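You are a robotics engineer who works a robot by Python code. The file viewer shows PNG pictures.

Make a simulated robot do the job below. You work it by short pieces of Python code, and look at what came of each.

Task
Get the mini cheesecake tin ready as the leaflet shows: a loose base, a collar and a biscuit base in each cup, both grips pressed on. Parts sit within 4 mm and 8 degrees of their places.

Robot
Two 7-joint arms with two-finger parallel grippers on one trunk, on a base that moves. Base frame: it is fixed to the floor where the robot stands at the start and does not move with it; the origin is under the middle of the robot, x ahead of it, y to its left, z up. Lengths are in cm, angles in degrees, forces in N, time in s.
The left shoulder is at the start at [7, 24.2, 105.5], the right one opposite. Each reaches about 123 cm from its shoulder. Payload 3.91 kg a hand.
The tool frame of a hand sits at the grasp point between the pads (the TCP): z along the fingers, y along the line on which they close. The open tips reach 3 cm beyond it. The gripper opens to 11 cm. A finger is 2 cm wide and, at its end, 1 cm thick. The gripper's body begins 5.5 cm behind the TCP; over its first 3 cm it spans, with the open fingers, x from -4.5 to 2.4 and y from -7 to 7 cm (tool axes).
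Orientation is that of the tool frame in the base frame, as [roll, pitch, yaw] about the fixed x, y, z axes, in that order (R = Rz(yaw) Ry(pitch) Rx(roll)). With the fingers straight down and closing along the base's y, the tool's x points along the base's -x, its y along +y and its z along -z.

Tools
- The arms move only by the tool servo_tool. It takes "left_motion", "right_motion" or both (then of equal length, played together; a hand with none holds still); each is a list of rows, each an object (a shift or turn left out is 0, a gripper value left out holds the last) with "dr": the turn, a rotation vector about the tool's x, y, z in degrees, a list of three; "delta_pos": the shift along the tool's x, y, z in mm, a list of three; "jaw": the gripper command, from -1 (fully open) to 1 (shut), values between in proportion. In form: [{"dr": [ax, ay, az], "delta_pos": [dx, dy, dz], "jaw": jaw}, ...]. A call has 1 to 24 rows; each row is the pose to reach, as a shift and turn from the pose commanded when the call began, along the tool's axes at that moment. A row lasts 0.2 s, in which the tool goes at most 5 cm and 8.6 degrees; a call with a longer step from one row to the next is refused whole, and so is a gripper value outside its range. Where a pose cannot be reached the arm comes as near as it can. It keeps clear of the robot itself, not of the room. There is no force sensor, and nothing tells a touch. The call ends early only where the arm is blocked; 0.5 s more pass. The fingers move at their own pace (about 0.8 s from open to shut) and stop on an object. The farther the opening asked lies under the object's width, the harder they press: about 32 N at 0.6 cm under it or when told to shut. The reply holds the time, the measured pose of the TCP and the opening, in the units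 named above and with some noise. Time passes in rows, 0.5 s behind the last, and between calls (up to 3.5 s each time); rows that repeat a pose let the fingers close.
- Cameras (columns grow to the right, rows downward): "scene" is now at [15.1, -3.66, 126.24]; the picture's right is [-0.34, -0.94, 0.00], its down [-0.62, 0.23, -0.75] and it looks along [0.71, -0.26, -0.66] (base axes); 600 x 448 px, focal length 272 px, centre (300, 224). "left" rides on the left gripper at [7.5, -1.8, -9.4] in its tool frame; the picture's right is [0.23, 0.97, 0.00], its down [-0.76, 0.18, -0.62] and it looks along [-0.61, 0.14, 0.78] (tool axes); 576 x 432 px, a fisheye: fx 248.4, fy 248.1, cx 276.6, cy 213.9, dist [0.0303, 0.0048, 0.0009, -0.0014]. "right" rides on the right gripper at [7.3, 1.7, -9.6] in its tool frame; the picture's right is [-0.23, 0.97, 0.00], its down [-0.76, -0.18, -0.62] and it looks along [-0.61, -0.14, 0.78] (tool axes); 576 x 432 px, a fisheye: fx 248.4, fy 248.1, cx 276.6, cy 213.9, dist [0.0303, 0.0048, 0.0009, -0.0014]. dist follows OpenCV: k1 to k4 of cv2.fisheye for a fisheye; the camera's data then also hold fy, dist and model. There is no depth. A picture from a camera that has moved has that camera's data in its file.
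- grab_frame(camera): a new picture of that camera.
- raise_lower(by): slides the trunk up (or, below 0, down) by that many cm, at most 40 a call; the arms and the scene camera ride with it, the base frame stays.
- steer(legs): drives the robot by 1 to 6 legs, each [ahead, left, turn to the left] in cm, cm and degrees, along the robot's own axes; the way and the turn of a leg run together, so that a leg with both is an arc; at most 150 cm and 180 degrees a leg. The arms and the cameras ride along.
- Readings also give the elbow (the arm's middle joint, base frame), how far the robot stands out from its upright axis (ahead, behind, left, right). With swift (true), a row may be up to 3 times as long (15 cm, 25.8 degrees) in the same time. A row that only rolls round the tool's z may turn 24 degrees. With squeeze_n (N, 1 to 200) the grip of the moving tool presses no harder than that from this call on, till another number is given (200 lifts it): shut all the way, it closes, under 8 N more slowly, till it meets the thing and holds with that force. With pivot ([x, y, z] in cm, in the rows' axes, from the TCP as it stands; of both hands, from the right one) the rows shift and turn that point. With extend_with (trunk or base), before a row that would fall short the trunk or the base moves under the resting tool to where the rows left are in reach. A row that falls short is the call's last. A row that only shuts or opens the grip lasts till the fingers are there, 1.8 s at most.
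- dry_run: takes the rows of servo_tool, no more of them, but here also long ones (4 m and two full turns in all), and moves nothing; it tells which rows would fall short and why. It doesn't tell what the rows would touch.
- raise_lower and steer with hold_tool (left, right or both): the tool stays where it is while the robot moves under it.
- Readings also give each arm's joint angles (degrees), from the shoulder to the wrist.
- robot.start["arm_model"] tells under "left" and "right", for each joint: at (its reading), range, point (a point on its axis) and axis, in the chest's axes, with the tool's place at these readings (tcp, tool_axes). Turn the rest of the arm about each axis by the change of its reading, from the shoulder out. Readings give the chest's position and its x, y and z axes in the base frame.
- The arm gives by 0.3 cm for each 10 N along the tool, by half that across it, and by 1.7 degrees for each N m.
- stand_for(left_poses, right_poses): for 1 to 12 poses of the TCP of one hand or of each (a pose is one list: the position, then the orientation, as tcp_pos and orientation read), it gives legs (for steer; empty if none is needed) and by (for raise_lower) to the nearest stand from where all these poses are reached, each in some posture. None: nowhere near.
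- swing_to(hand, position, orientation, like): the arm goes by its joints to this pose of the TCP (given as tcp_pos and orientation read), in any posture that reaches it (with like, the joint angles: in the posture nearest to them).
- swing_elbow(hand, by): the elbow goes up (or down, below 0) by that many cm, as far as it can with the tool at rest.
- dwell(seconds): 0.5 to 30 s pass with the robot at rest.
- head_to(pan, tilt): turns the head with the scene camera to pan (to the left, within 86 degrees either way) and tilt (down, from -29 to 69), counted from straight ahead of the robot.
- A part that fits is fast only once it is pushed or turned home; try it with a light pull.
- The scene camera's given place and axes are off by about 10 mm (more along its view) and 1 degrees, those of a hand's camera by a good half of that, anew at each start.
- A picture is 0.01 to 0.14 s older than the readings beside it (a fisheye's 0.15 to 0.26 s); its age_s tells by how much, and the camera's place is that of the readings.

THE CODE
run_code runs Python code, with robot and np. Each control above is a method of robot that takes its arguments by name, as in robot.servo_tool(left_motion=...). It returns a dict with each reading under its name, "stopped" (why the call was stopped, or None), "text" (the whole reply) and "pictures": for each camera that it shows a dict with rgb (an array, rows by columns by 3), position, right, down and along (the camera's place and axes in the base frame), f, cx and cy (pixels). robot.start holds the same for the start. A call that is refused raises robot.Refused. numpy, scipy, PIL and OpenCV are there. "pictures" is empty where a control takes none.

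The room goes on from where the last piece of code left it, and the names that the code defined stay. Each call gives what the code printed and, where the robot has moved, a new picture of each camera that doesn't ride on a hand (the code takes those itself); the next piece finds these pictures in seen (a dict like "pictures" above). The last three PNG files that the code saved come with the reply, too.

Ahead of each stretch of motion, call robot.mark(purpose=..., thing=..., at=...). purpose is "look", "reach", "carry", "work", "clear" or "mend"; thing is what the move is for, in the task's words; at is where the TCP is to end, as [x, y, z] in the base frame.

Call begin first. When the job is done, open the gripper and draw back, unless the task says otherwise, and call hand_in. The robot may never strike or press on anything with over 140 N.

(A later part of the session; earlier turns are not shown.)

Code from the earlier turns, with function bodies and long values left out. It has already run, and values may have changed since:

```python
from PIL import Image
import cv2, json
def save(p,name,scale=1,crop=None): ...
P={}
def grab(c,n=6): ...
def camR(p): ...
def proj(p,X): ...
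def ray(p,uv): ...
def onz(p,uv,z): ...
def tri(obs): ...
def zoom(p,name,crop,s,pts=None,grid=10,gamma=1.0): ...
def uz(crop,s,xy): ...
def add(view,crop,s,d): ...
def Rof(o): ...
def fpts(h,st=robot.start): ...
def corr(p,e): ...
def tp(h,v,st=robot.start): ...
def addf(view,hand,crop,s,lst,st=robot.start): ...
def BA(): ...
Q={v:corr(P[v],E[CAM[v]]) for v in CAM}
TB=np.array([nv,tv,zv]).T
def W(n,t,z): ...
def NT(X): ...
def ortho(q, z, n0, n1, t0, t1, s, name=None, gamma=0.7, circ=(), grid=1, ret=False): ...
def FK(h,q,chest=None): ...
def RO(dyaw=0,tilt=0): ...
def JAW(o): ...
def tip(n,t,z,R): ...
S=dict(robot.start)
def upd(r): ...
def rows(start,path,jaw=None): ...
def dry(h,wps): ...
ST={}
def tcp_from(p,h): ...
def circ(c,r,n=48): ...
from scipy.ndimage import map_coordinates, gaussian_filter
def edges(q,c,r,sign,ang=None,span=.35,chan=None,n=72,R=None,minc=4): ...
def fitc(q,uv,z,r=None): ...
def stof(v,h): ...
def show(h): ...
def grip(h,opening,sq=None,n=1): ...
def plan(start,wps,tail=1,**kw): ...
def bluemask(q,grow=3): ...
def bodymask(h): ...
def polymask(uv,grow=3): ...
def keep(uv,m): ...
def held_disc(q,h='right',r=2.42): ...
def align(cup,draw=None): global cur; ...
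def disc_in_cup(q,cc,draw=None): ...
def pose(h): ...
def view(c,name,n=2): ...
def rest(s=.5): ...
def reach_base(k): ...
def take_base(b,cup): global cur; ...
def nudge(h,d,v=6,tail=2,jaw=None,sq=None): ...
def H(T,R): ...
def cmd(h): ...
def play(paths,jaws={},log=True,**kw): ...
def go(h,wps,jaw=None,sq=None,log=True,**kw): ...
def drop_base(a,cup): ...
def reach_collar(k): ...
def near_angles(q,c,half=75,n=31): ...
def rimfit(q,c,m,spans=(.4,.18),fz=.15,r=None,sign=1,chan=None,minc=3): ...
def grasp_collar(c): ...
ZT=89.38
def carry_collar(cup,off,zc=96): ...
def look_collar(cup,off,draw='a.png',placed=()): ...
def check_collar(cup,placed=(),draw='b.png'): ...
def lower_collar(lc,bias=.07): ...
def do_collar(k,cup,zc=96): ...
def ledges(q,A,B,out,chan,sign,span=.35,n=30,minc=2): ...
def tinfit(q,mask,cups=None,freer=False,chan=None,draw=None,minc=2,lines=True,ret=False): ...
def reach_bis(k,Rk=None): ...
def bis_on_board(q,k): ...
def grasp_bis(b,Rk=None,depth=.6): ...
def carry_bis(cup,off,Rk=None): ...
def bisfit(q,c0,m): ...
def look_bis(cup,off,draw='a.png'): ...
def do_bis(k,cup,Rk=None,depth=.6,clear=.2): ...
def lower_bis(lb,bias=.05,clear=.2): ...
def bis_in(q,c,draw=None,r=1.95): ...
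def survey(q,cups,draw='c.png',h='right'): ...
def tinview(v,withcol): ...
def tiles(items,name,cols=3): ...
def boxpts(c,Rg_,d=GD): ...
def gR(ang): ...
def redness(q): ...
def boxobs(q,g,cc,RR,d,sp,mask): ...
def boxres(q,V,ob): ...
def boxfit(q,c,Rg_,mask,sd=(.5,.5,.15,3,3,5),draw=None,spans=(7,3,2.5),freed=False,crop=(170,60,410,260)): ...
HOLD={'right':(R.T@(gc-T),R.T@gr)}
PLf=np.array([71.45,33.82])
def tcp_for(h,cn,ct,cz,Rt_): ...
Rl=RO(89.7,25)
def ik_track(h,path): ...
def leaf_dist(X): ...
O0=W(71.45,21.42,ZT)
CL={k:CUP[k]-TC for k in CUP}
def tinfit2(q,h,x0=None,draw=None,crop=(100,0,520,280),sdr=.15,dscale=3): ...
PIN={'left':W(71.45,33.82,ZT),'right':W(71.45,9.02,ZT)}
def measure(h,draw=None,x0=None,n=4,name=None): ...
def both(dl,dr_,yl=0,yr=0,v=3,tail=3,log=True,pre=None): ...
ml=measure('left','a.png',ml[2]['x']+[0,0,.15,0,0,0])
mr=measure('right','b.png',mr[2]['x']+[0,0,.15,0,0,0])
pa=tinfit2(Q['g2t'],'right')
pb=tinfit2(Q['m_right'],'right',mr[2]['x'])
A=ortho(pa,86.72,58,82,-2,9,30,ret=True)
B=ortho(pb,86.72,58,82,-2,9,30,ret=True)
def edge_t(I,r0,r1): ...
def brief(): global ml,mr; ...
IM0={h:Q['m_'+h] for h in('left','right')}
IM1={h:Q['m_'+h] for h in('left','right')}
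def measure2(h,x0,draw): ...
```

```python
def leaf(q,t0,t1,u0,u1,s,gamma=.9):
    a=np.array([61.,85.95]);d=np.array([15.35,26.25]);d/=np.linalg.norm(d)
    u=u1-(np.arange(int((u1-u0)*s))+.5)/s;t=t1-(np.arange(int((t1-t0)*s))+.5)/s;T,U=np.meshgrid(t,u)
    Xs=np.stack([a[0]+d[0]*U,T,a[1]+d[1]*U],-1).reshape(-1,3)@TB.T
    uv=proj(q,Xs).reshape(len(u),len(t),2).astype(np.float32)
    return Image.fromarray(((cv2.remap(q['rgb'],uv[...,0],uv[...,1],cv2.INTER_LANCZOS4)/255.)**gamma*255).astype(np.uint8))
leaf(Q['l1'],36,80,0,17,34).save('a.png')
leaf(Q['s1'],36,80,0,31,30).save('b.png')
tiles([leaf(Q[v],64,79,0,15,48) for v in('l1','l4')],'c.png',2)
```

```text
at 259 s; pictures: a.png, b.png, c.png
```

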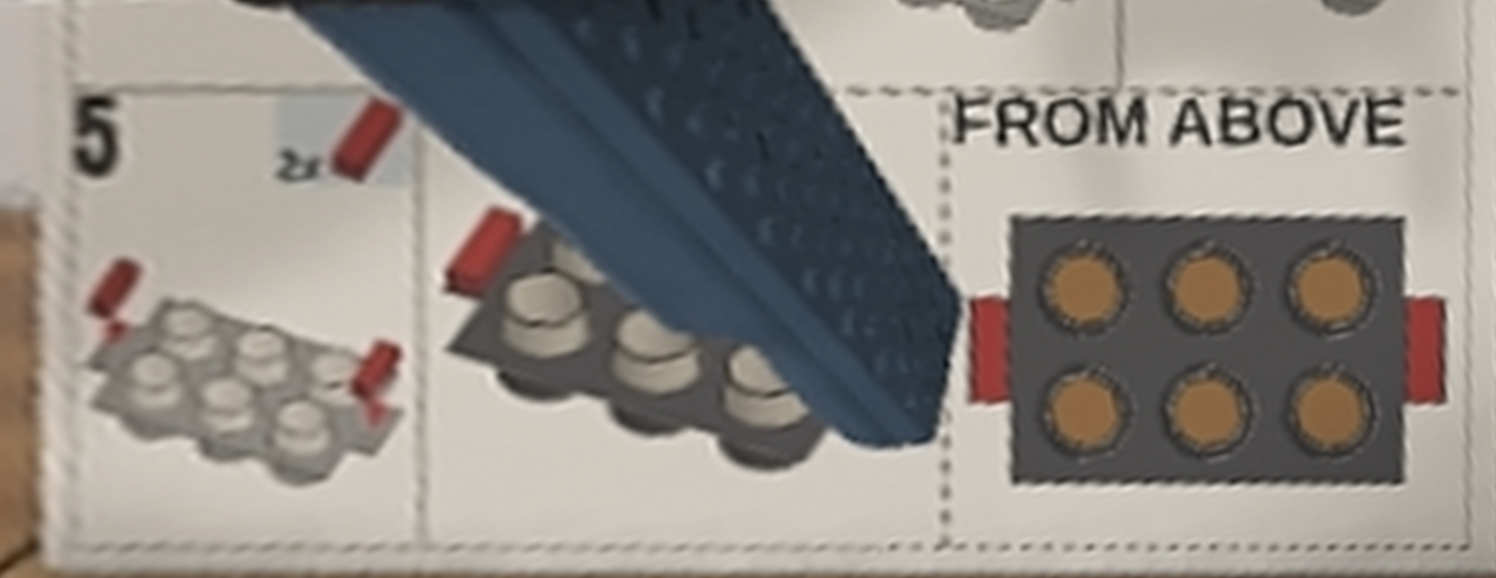

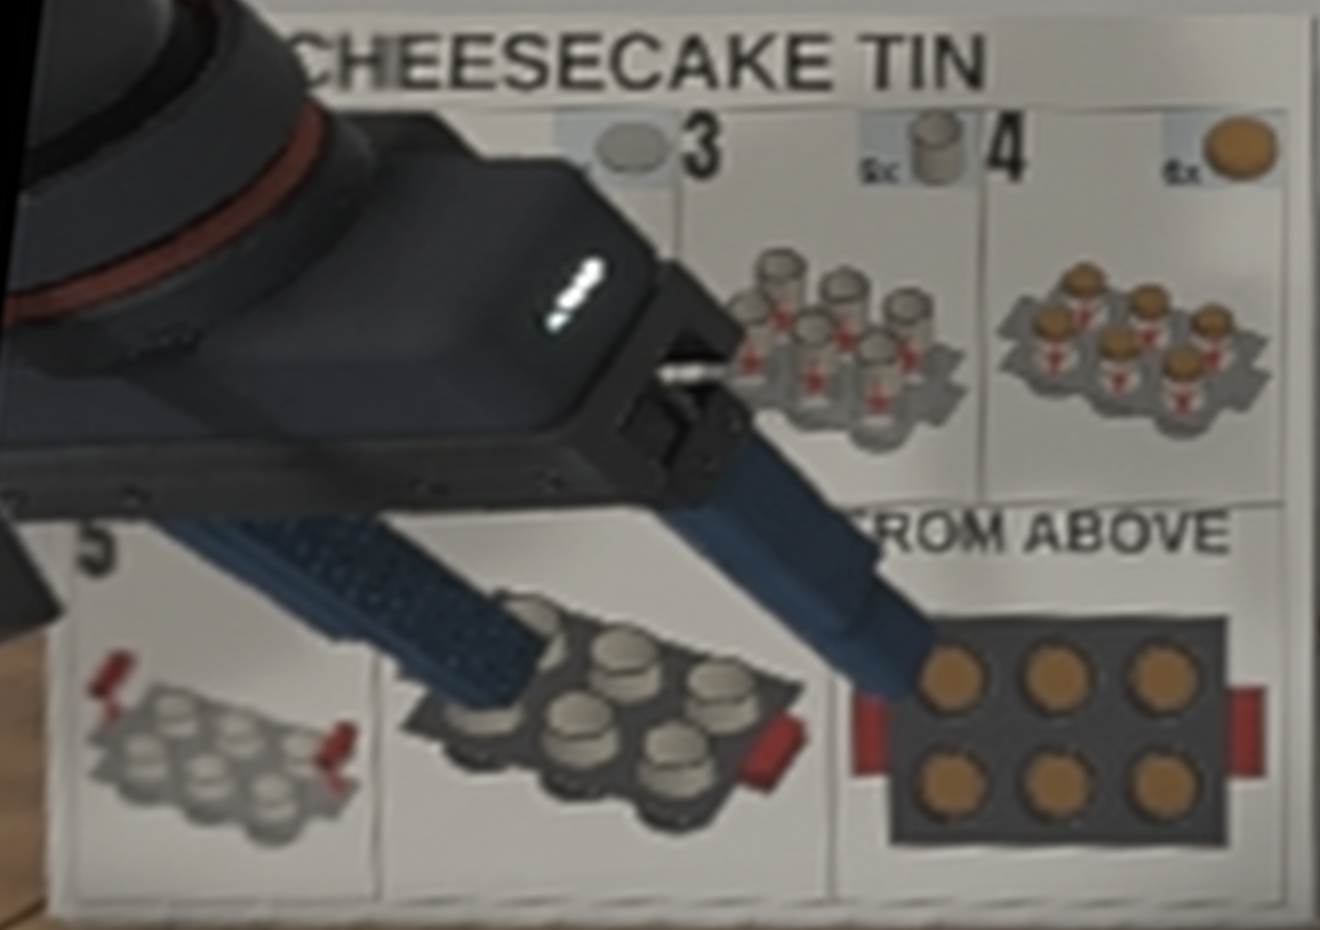

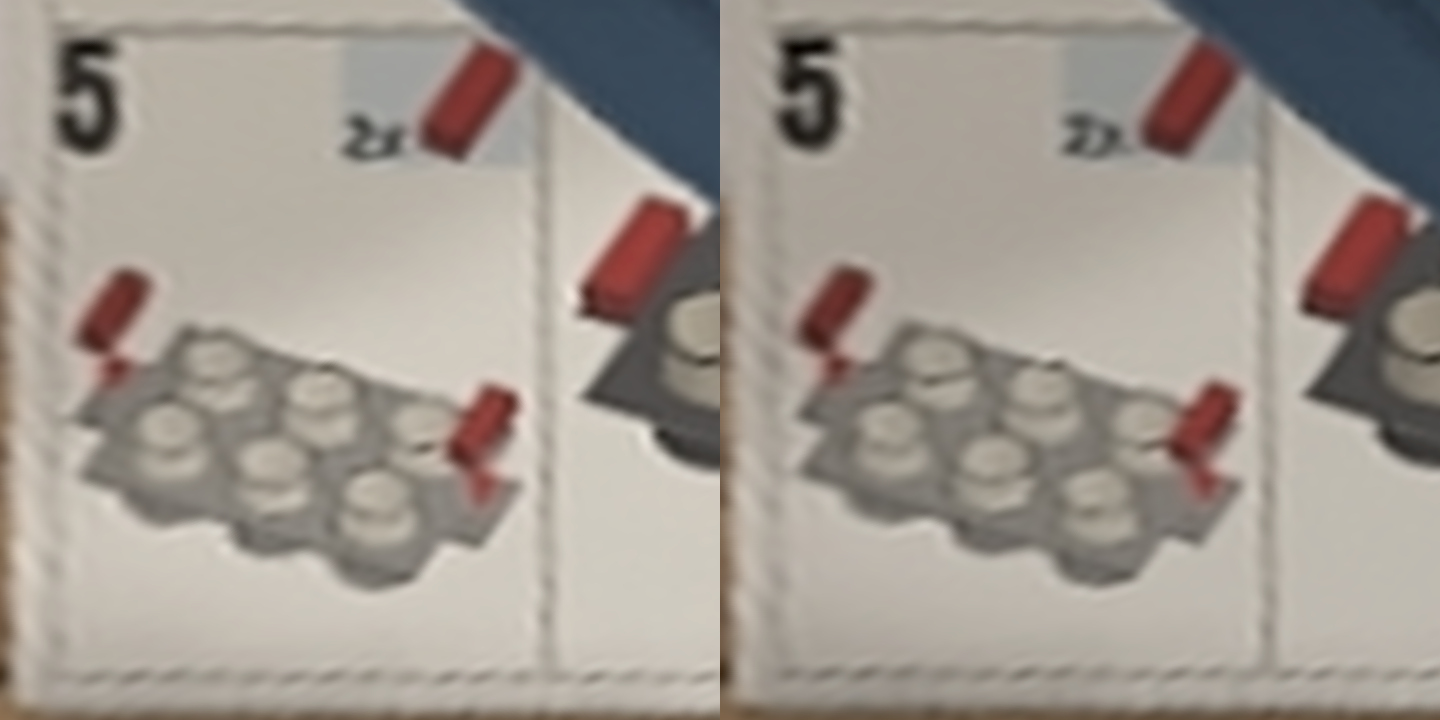

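```python
import inspect
show('left'); show('right')
```

```text
left tip [71.5  34.14 90.51] ori [-179.9   25.2 -108.7] open 6.0 q [108.6, 27.6, -106.6, 101.4, -91.2, 99.0, -38.2] elbow [ 36.88  60.85 119.53] t 258.9 stopped None
right tip [71.45  8.97 90.24] ori [179.7  -0.1 160.8] open 2.0 q [110.8, 42.8, -106.1, 112.9, -77.1, 82.2, -93.8] elbow [ 62.82 -40.41 118.29] t 258.9 stopped None
at 259 s; pictures: none, as the robot has not moved
```

```python
for c in ('left','right','scene'):
    q=view(c,'cur_'+c,2)
    Image.fromarray(q['rgb']).resize((q['rgb'].shape[1]*2,q['rgb'].shape[0]*2),Image.BICUBIC).save('cur_%s.png'%c)
print(robot.start['text'] if 'text' in robot.start else robot.start.keys())
```

```text
time_s: 0.0
left_tcp_pos: [73.72, 6.19, 112.05]
left_orientation: [179.9, 0.0, -179.9]
left_opening: 11.01
left_joint angles: [97.8, 31.2, -71.4, 99.6, -79.4, 110.8, -108.6]
left_elbow: [54.75, 49.54, 113.26]
right_tcp_pos: [58.47, -51.51, 117.11]
right_orientation: [180.0, 0.0, -179.9]
right_opening: 10.99
right_joint angles: [122.8, 76.8, -90.9, 111.0, -71.0, 115.6, -141.6]
right_elbow: [20.62, -76.19, 114.11]
trunk travel left (down, up): [-50.0, 44.0]
robot x, y, heading: [0.07, -0.2, -0.2]
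stands out: [79.5, 27.0, 57.9, 84.6]
chest position: [0.92, -0.33, 105.49]
chest axes: [[1.0, 0.0, -0.0085], [0.0, 1.0, 0.0029], [0.0085, -0.0029, 1.0]]
head pan, tilt: [-20.1, 40.6]
at 259 s; pictures: cur_left.png, cur_right.png, cur_scene.png
```

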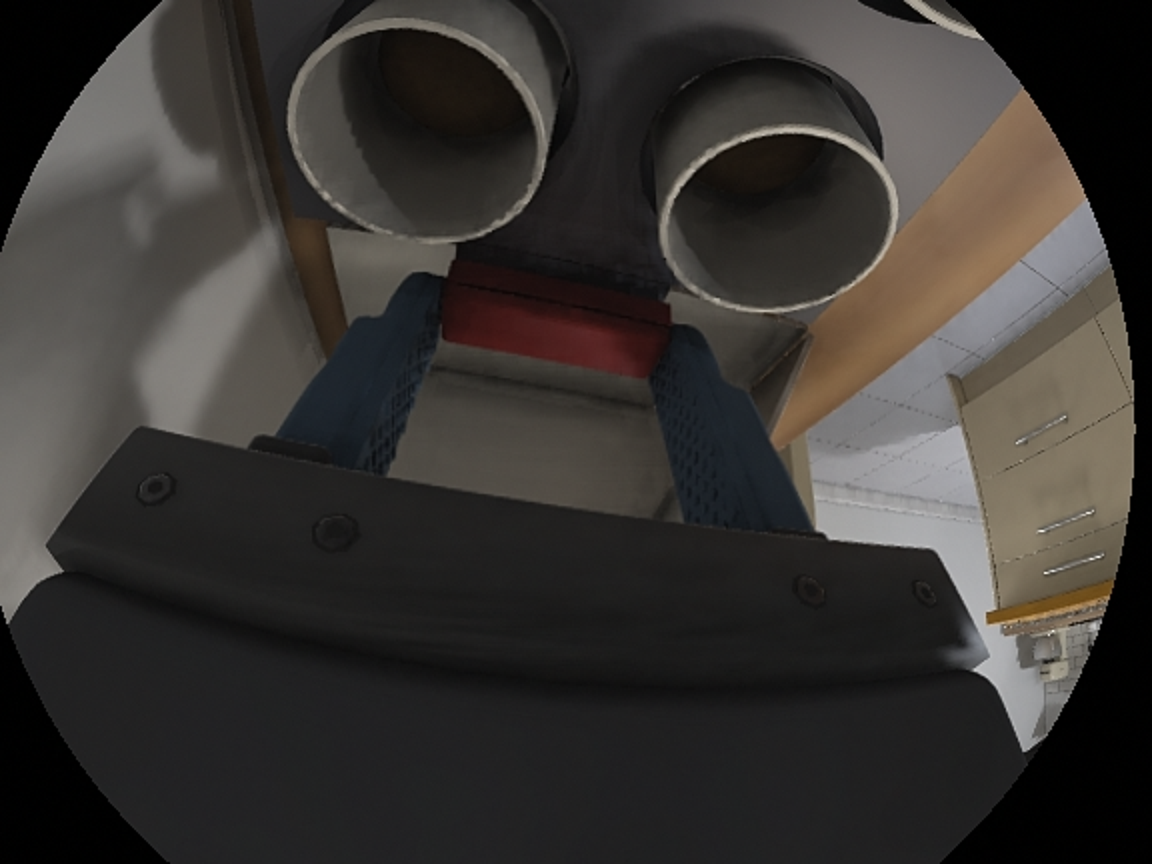

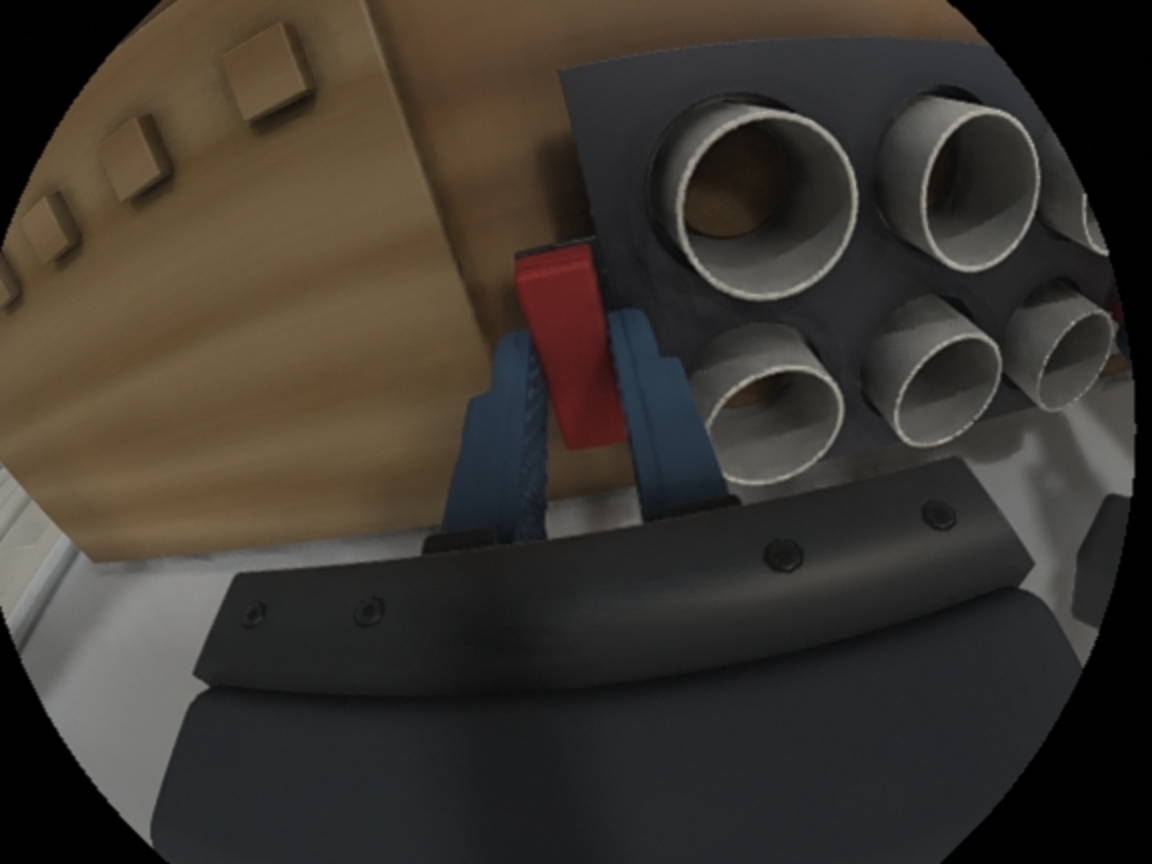

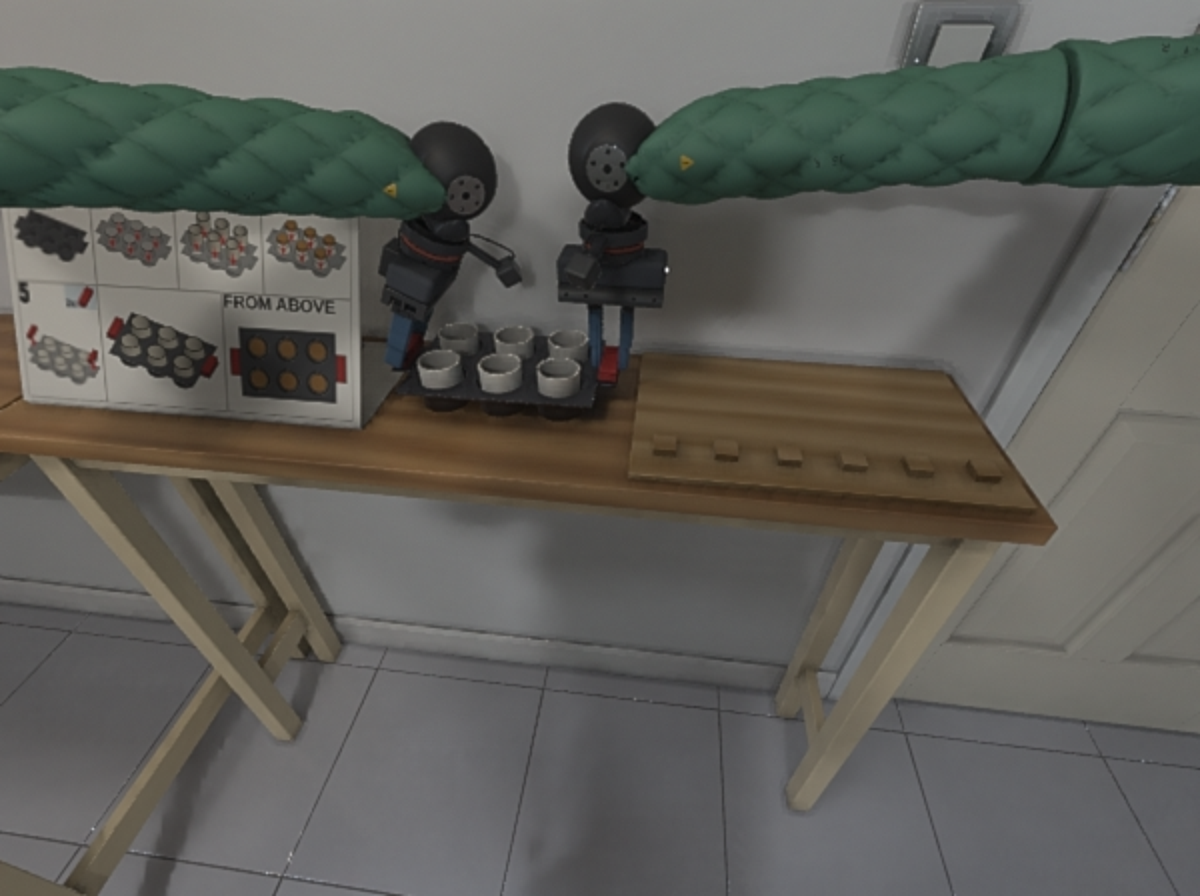

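```python
print('prev',ml[2]['x'],mr[2]['x'])
ml=measure('left','a.png',ml[2]['x'],n=6);mr=measure('right','b.png',mr[2]['x'],n=6)
print([k for k in Q.keys()][-40:])
zoom(Q['m_left'],'c.png',(190,90,370,240),6,None,gamma=.5)
```

```text
prev [ 0.09  0.05  0.01  0.2   0.18 -0.14] [ 0.04 -0.02  0.14  0.29  0.02 -0.34]
left tin [ 0.09  0.08 -0.04  0.15  0.21 -0.16] n 240 med 0.58 lines [((-7.5, -11.0), 0.0), ((7.5, -11.0), -0.01), ((-7.4, 11.2), -0.06), ((3.2, 11.2), -0.02)]
grip [71.39 33.87 90.41] angles [ -1.59   0.29 179.82] 84 med 0.38 
   left grip: off n -0.06 t 0.05, bottom over tab 0.43, yaw -0.2 | vs held [-0.    0.11 -0.1 ]
right tin [ 0.16  0.    0.01  0.11  0.11 -0.49] n 421 med 0.46 lines [((-7.5, -11.0), 0.02), ((7.5, -11.0), 0.01), ((-7.4, -11.2), -0.03)]
grip [71.35  9.03 90.51] angles [ 0.09 -0.4  -0.22] 55 med 0.48 
   right grip: off n -0.10 t 0.01, bottom over tab 0.53, yaw -0.2 | vs held [-0.08  0.05  0.05]
['rel_BL', 'rel_FL', 'rel_FM', 'col_r1', 'chk_BL', 'col_r2', 'chk_BM', 'col_r3', 'chk_BR', 'col_r4', 'chk_FL', 'col_r5', 'chk_FM', 'col_r6', 'chk_FR', 'bis_k1', 'bisg', 'tmpb', 'brel_BL', 'bis_k2', 'brel_FL', 'bis_k3', 'brel_FM', 'bis_k4', 'brel_FR', 'bis_k5', 'brel_BM', 'bis_k6', 'brel_BR', 'g2h', 'g2g', 'g1h', 'g2t', 'g1g', 'g1t', 'm_left', 'm_right', 'cur_left', 'cur_right', 'cur_scene']
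at 259 s; pictures: a.png, b.png, c.png
```

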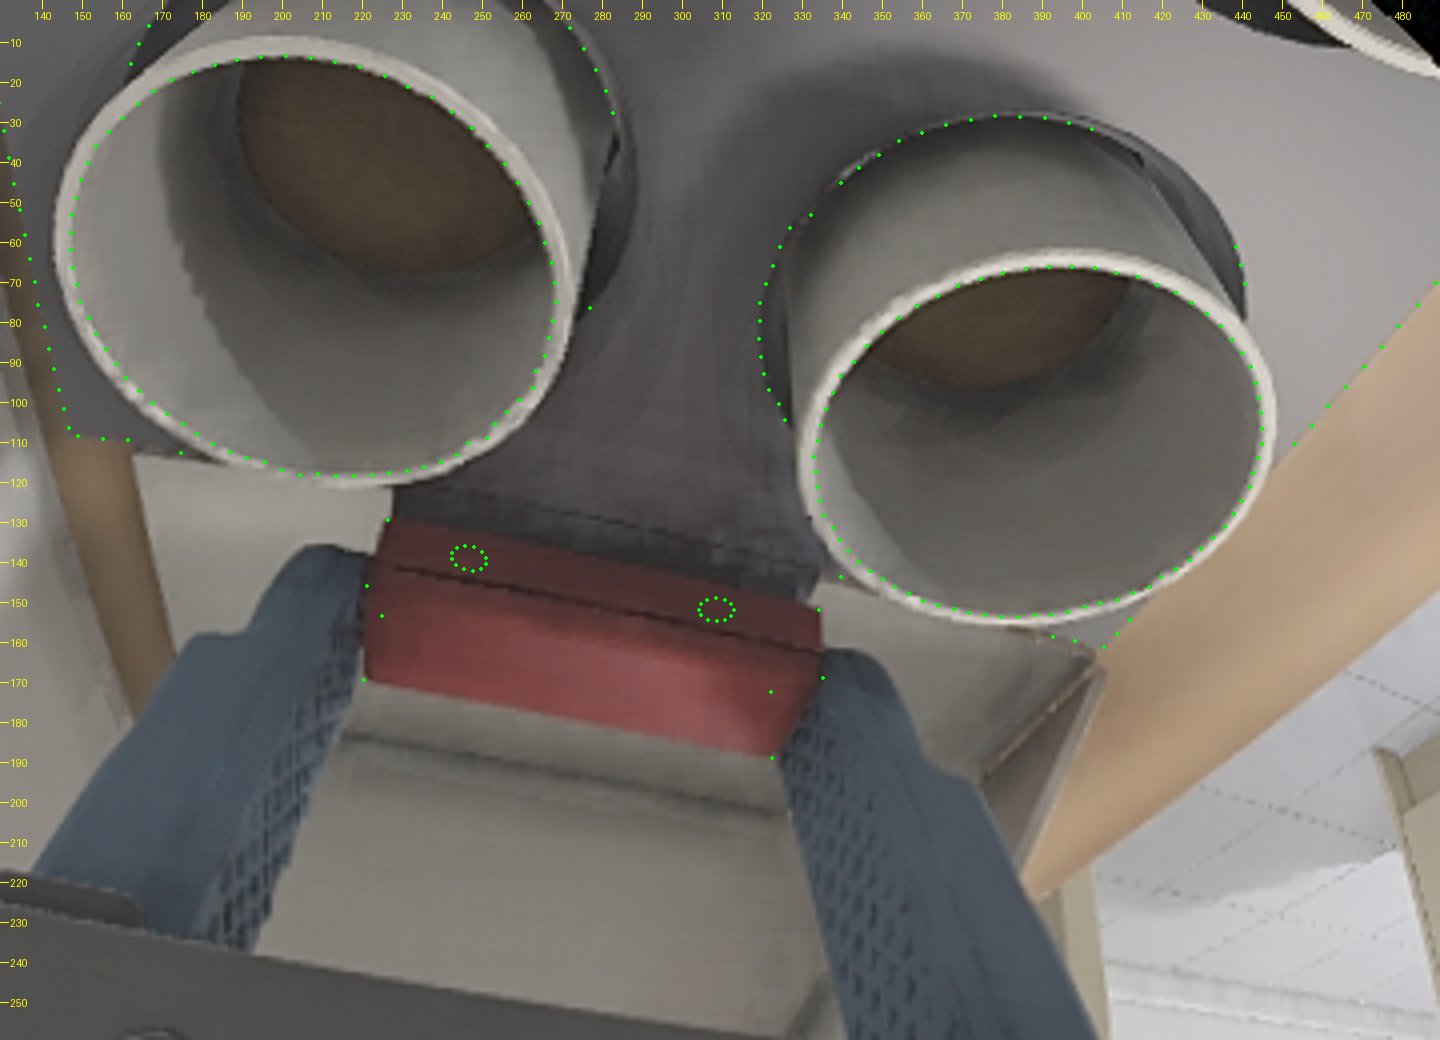

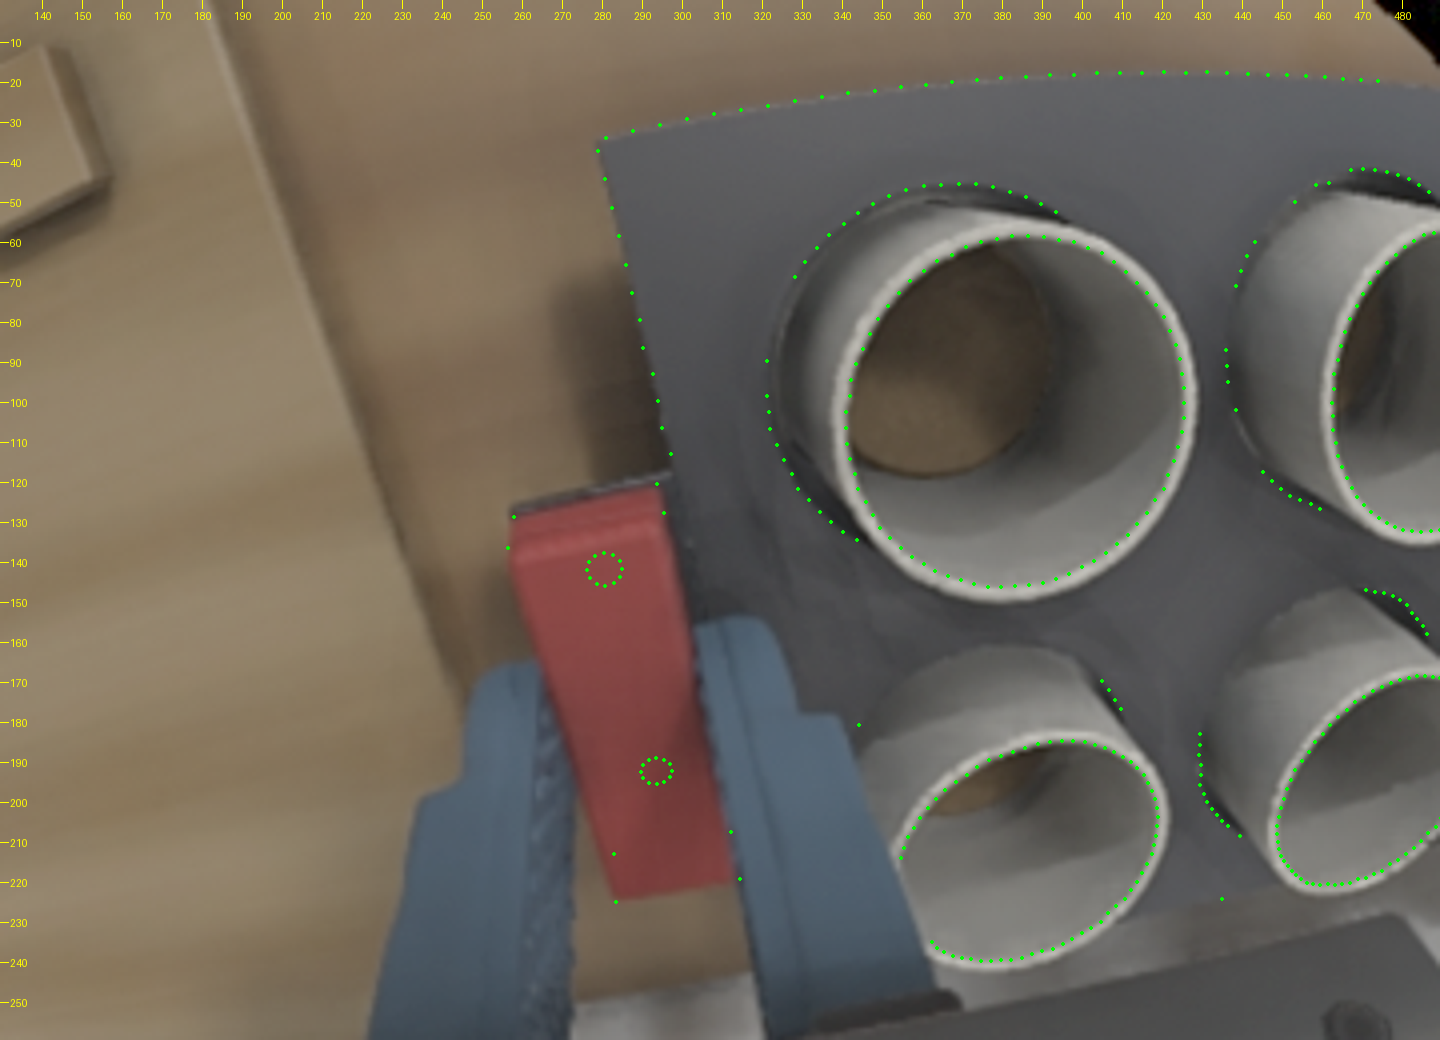

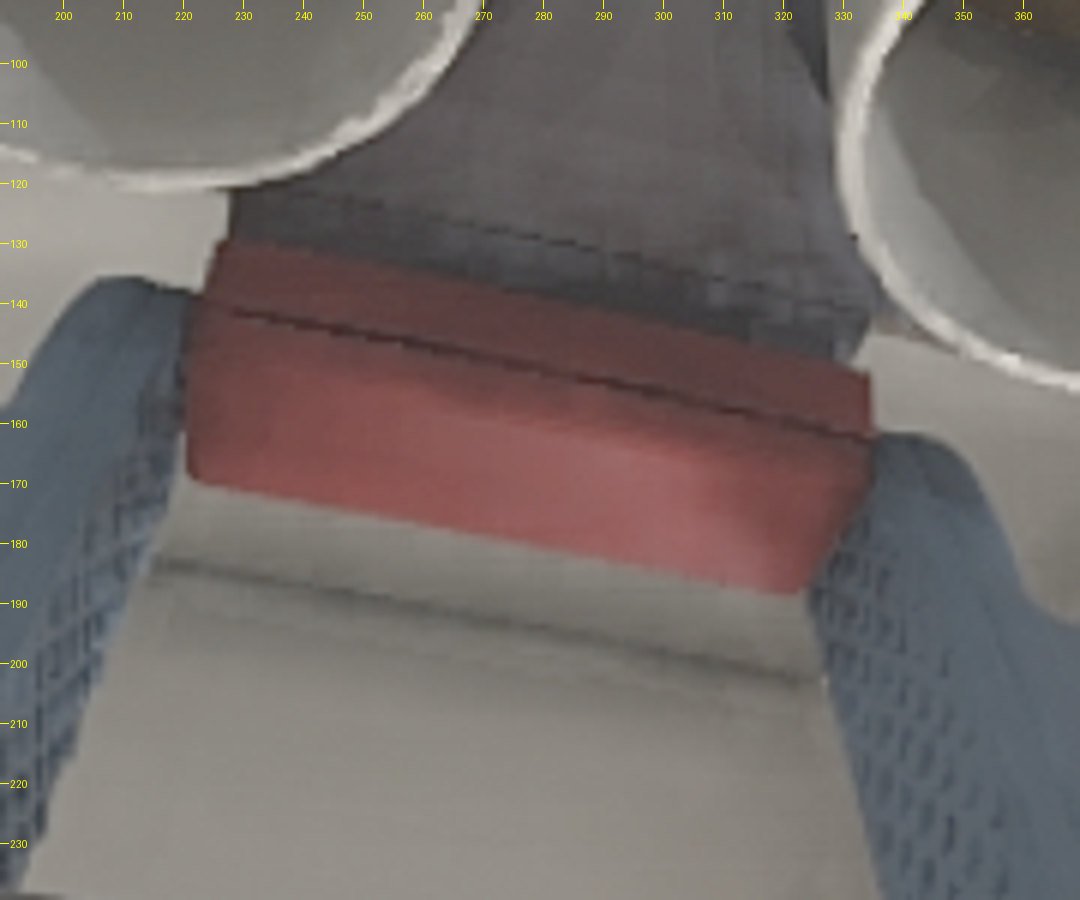

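```python
print({k:(ST[k]['left_opening'],ST[k]['right_opening']) for k in ('g2t','g1t','m_left')})
Rl_=cmd('left')[1];Rr_=cmd('right')[1]
def tipof(h,c=True):
    T,R=cmd(h) if c else pose(h);return NT(T+3*R[:,2])
print('cmd tips',tipof('left'),tipof('right'))
def jaws(ol,or_,sq=None):
    kw={'squeeze_n':sq} if sq else {}
    return upd(robot.servo_tool(left_motion=[dict(jaw=JAW(ol))],right_motion=[dict(jaw=JAW(or_))],**kw))
robot.mark(purpose='mend',thing='both grips',at=[round(float(a),1) for a in tip(71.45,9.0,90.95,Rr_)])
both((0,0,-.38),(0,0,-.48),v=3,tail=0,log=False)
jaws(7.0,3.0,200)
tl,tr=tipof('left'),tipof('right')
both(np.r_[71.5,34.37,91.4]-tl,np.r_[71.5,9.0,91.0]-tr,v=5,tail=1)
for h in('left','right'): view(h,'rel_g_'+h,4)
zoom(Q['rel_g_left'],'a.png',(170,70,390,250),6,None,gamma=.5);zoom(Q['rel_g_right'],'b.png',(170,70,390,250),6,None,gamma=.6)
```

```text
{'g2t': (5.93, 1.93), 'g1t': (5.93, 1.93), 'm_left': (6.0, 2.0)}
cmd tips [71.55 34.19 90.6 ] [71.41  8.96 90.25]
left tip [71.55 34.34 90.14] ori [-179.9   25.2 -108.7] open 6.0 q [108.4, 27.5, -106.7, 101.4, -91.4, 98.8, -38.1] elbow [ 37.02  60.75 119.2 ] t 259.7 stopped None
   read - aim [-0.01  0.14 -0.09]
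right tip [71.49  8.96 89.83] ori [179.7  -0.1 160.8] open 2.01 q [110.5, 42.8, -106.2, 112.9, -77.5, 82.0, -93.8] elbow [ 63.23 -40.28 118.5 ] t 259.7 stopped None
   read - aim [ 0.09 -0.02  0.06]
left tip [71.6  34.37 91.34] ori [-180.    25.1 -108.6] open 7.0 q [109.4, 27.6, -106.8, 101.2, -90.6, 99.0, -38.6] elbow [ 36.54  60.89 120.18] t 262.3 stopped None
   read - aim [ 0.1  -0.   -0.06]
right tip [71.38  9.02 91.03] ori [179.7  -0.1 160.9] open 2.99 q [110.9, 42.8, -105.7, 112.7, -76.7, 82.7, -93.9] elbow [ 62.43 -40.61 118.72] t 262.3 stopped None
   read - aim [-0.11  0.01  0.03]
at 262 s; pictures: scene, a.png, b.png
```

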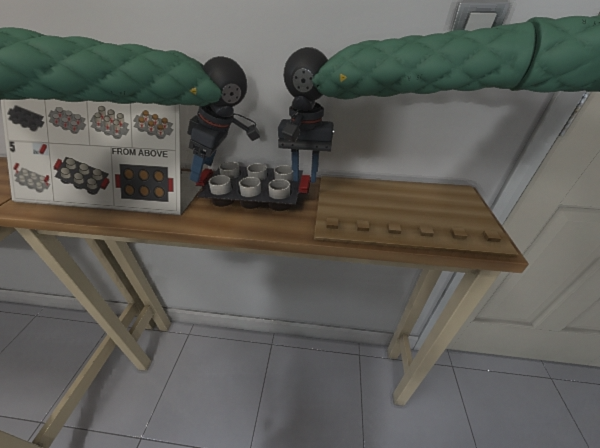

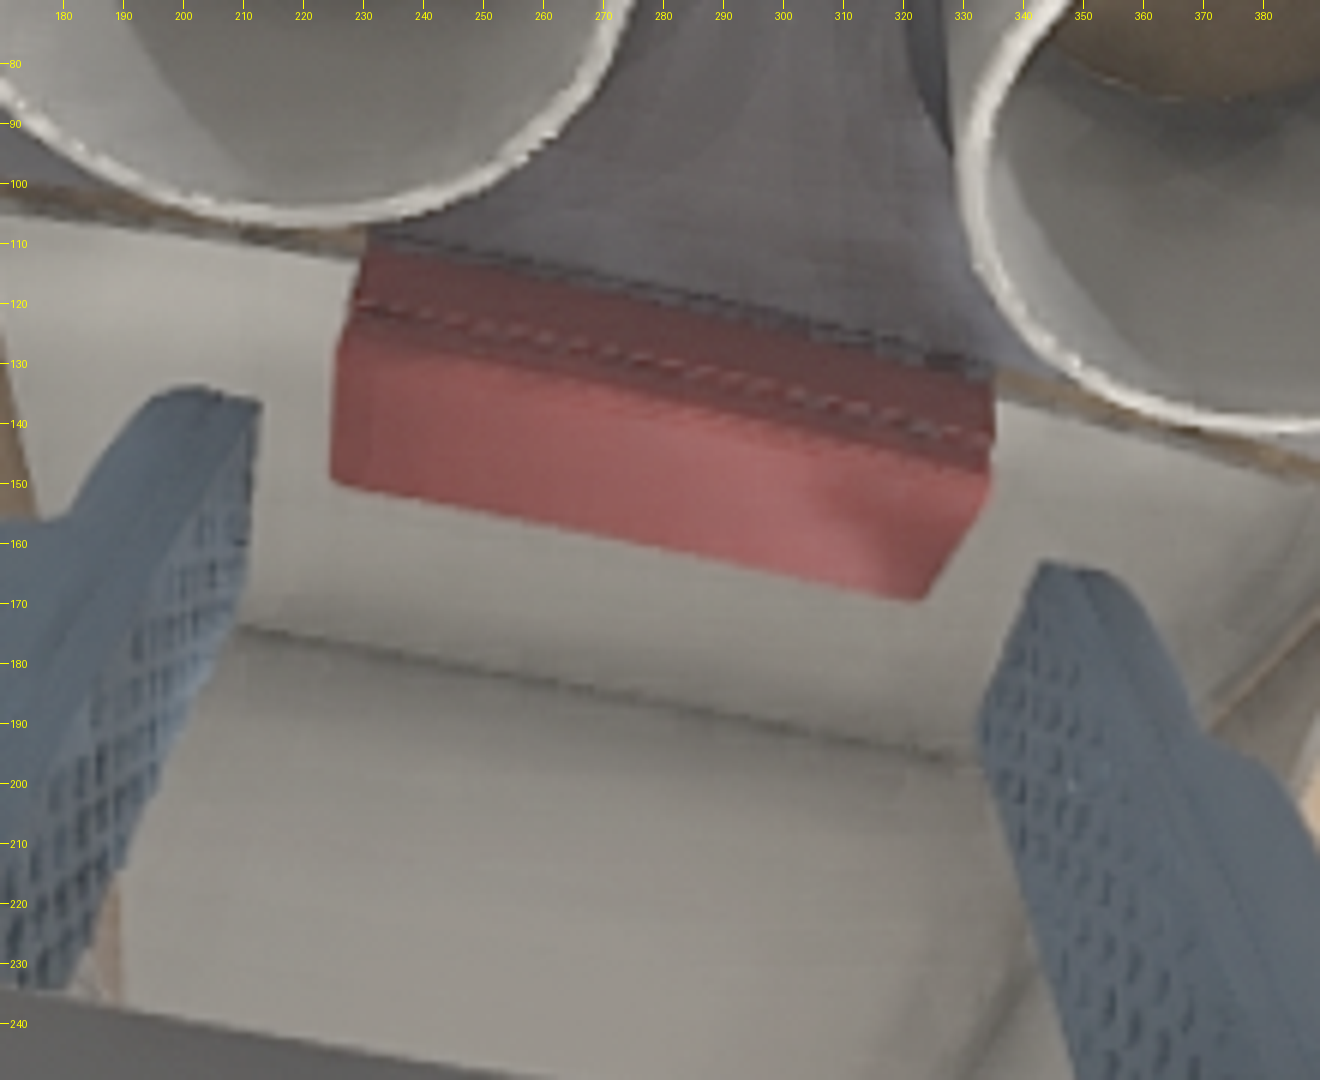

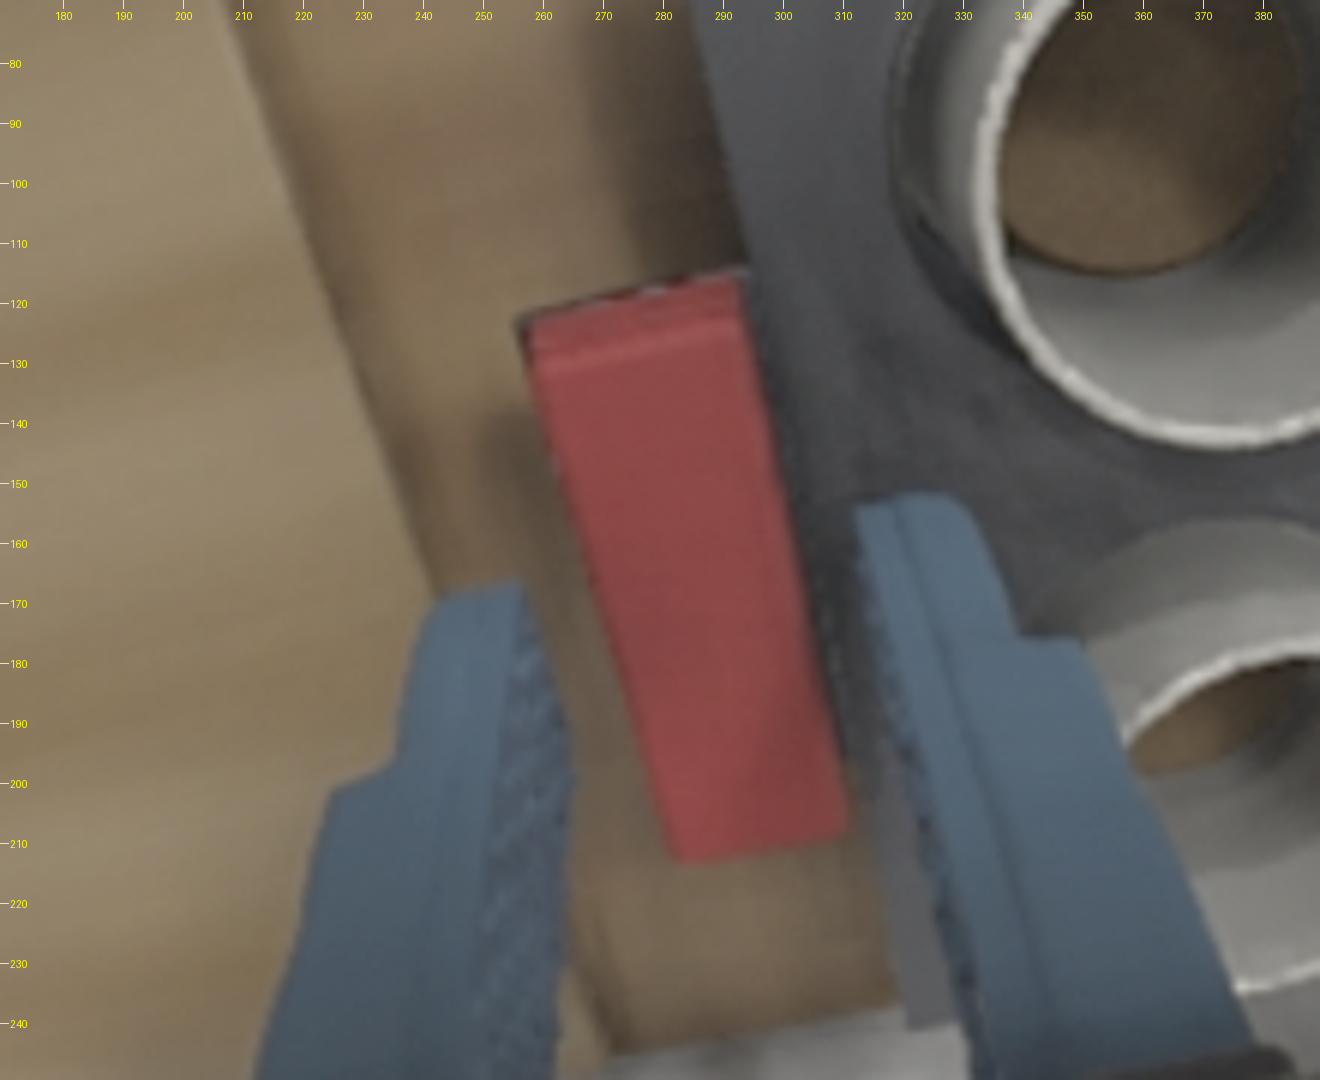

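```python
XT={'left':ml[2]['x'],'right':mr[2]['x']}
def seated(h,name=None,draw=None,n=5,c0=None):
    q=view(h,name or 's_'+h,n);p=tinfit2(q,h,XT[h]);XT[h]=p['x']
    c0=PIN[h]+[0,0,.6] if c0 is None else c0
    gc,gr=boxfit(p,c0,gR(0),bluemask(q,2)|bodymask(h),sd=(.2,.2,.3,1,1,2),spans=(4,3,2.2))
    d=NT(gc-PIN[h])-[0,0,.6];T,R=pose(h);Rt_,o=p['toTin'];tp=Rt_.T@(T+3*R[:,2]-o)+O0
    print('   %s grip: off n %.2f t %.2f, bottom over tab %.2f | tip vs grip centre'%(h,*d),NT(tp-gc))
    if draw: zoom(q,draw,(170,70,390,250),6,proj(p,boxpts(gc,gr)),gamma=.55)
    return d
seated('left','free_left');seated('right','free_right')
robot.mark(purpose='work',thing='both grips',at=[round(float(a),1) for a in tip(71.45,9.0,90.55,Rr_)])
jaws(0,0)
tl,tr=tipof('left'),tipof('right');print(tl,tr)
# to just above the tops, then into the press
both(np.r_[71.5,34.58,91.1]-tl,np.r_[71.5,9.0,90.68]-tr,v=3,tail=0,log=False)
both((0,.28,-1.5),(0,0,-1.62),v=1.5,tail=3,log=False)
print(tipof('left'),tipof('right'))
seated('left','prs_left','a.png');seated('right','prs_right','b.png')
```

```text
left tin [ 0.2   0.16  0.09 -0.09  0.3  -0.05] n 231 med 0.55 lines 
grip [71.43 33.8  89.96] angles [-0.05 -0.26 -0.8 ] 84 med 0.27 
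   left grip: off n -0.02 t -0.02, bottom over tab -0.02 | tip vs grip centre [-0.05  0.41  1.33]
right tin [ 0.02 -0.08  0.13  0.04  0.07 -0.42] n 417 med 0.44 lines 
grip [71.44  9.13 90.03] angles [-0.27 -0.24 -0.58] 84 med 0.49 
   right grip: off n -0.01 t 0.11, bottom over tab 0.05 | tip vs grip centre [ 0.01 -0.03  0.87]
[71.52 34.37 91.39] [71.48  9.   91.01]
left tip [71.49 34.46 91.29] ori [ 179.9   25.2 -108.7] open 0.01 q [109.3, 27.7, -106.9, 101.3, -90.7, 99.0, -38.7] elbow [ 36.65  61.04 120.36] t 264.1 stopped None
   read - aim [-0.   -0.13  0.18]
right tip [71.43  9.12 90.87] ori [-179.9   -0.1  160.9] open 0.02 q [110.8, 42.6, -105.8, 112.5, -76.9, 82.9, -93.9] elbow [ 62.94 -40.28 118.97] t 264.1 stopped None
   read - aim [-0.07  0.13  0.19]
left tip [71.48 34.45 91.24] ori [-179.9   25.4 -108.5] open 0.01 q [108.7, 27.4, -107.1, 100.4, -91.2, 98.9, -39.2] elbow [ 37.01  60.8  119.93] t 266.0 stopped None
   read - aim [-0.02 -0.42  1.63]
right tip [71.42  9.12 90.86] ori [180.    0.2 160.9] open 0.02 q [110.1, 42.4, -105.7, 111.8, -77.3, 82.8, -94.3] elbow [ 63.33 -40.19 118.02] t 266.0 stopped None
   read - aim [-0.08  0.12  1.8 ]
[71.5  34.86 89.6 ] [71.5   9.   89.06]
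left tin [ 0.17  0.02  0.14 -0.03  0.37 -0.02] n 224 med 0.50 lines 
grip [71.4  33.77 90.01] angles [-0.76  0.21 -0.29] 72 med 0.44 
   left grip: off n -0.05 t -0.05, bottom over tab 0.03 | tip vs grip centre [-0.11  0.67  1.12]
right tin [ 0.05  0.05  0.12 -0.01  0.16 -0.39] n 463 med 0.47 lines 
grip [71.36  9.12 90.04] angles [-0.55  0.11 -0.25] 39 med 0.27 
   right grip: off n -0.09 t 0.10, bottom over tab 0.06 | tip vs grip centre [ 0.1  -0.05  0.68]
at 266 s; pictures: scene, a.png, b.png
```

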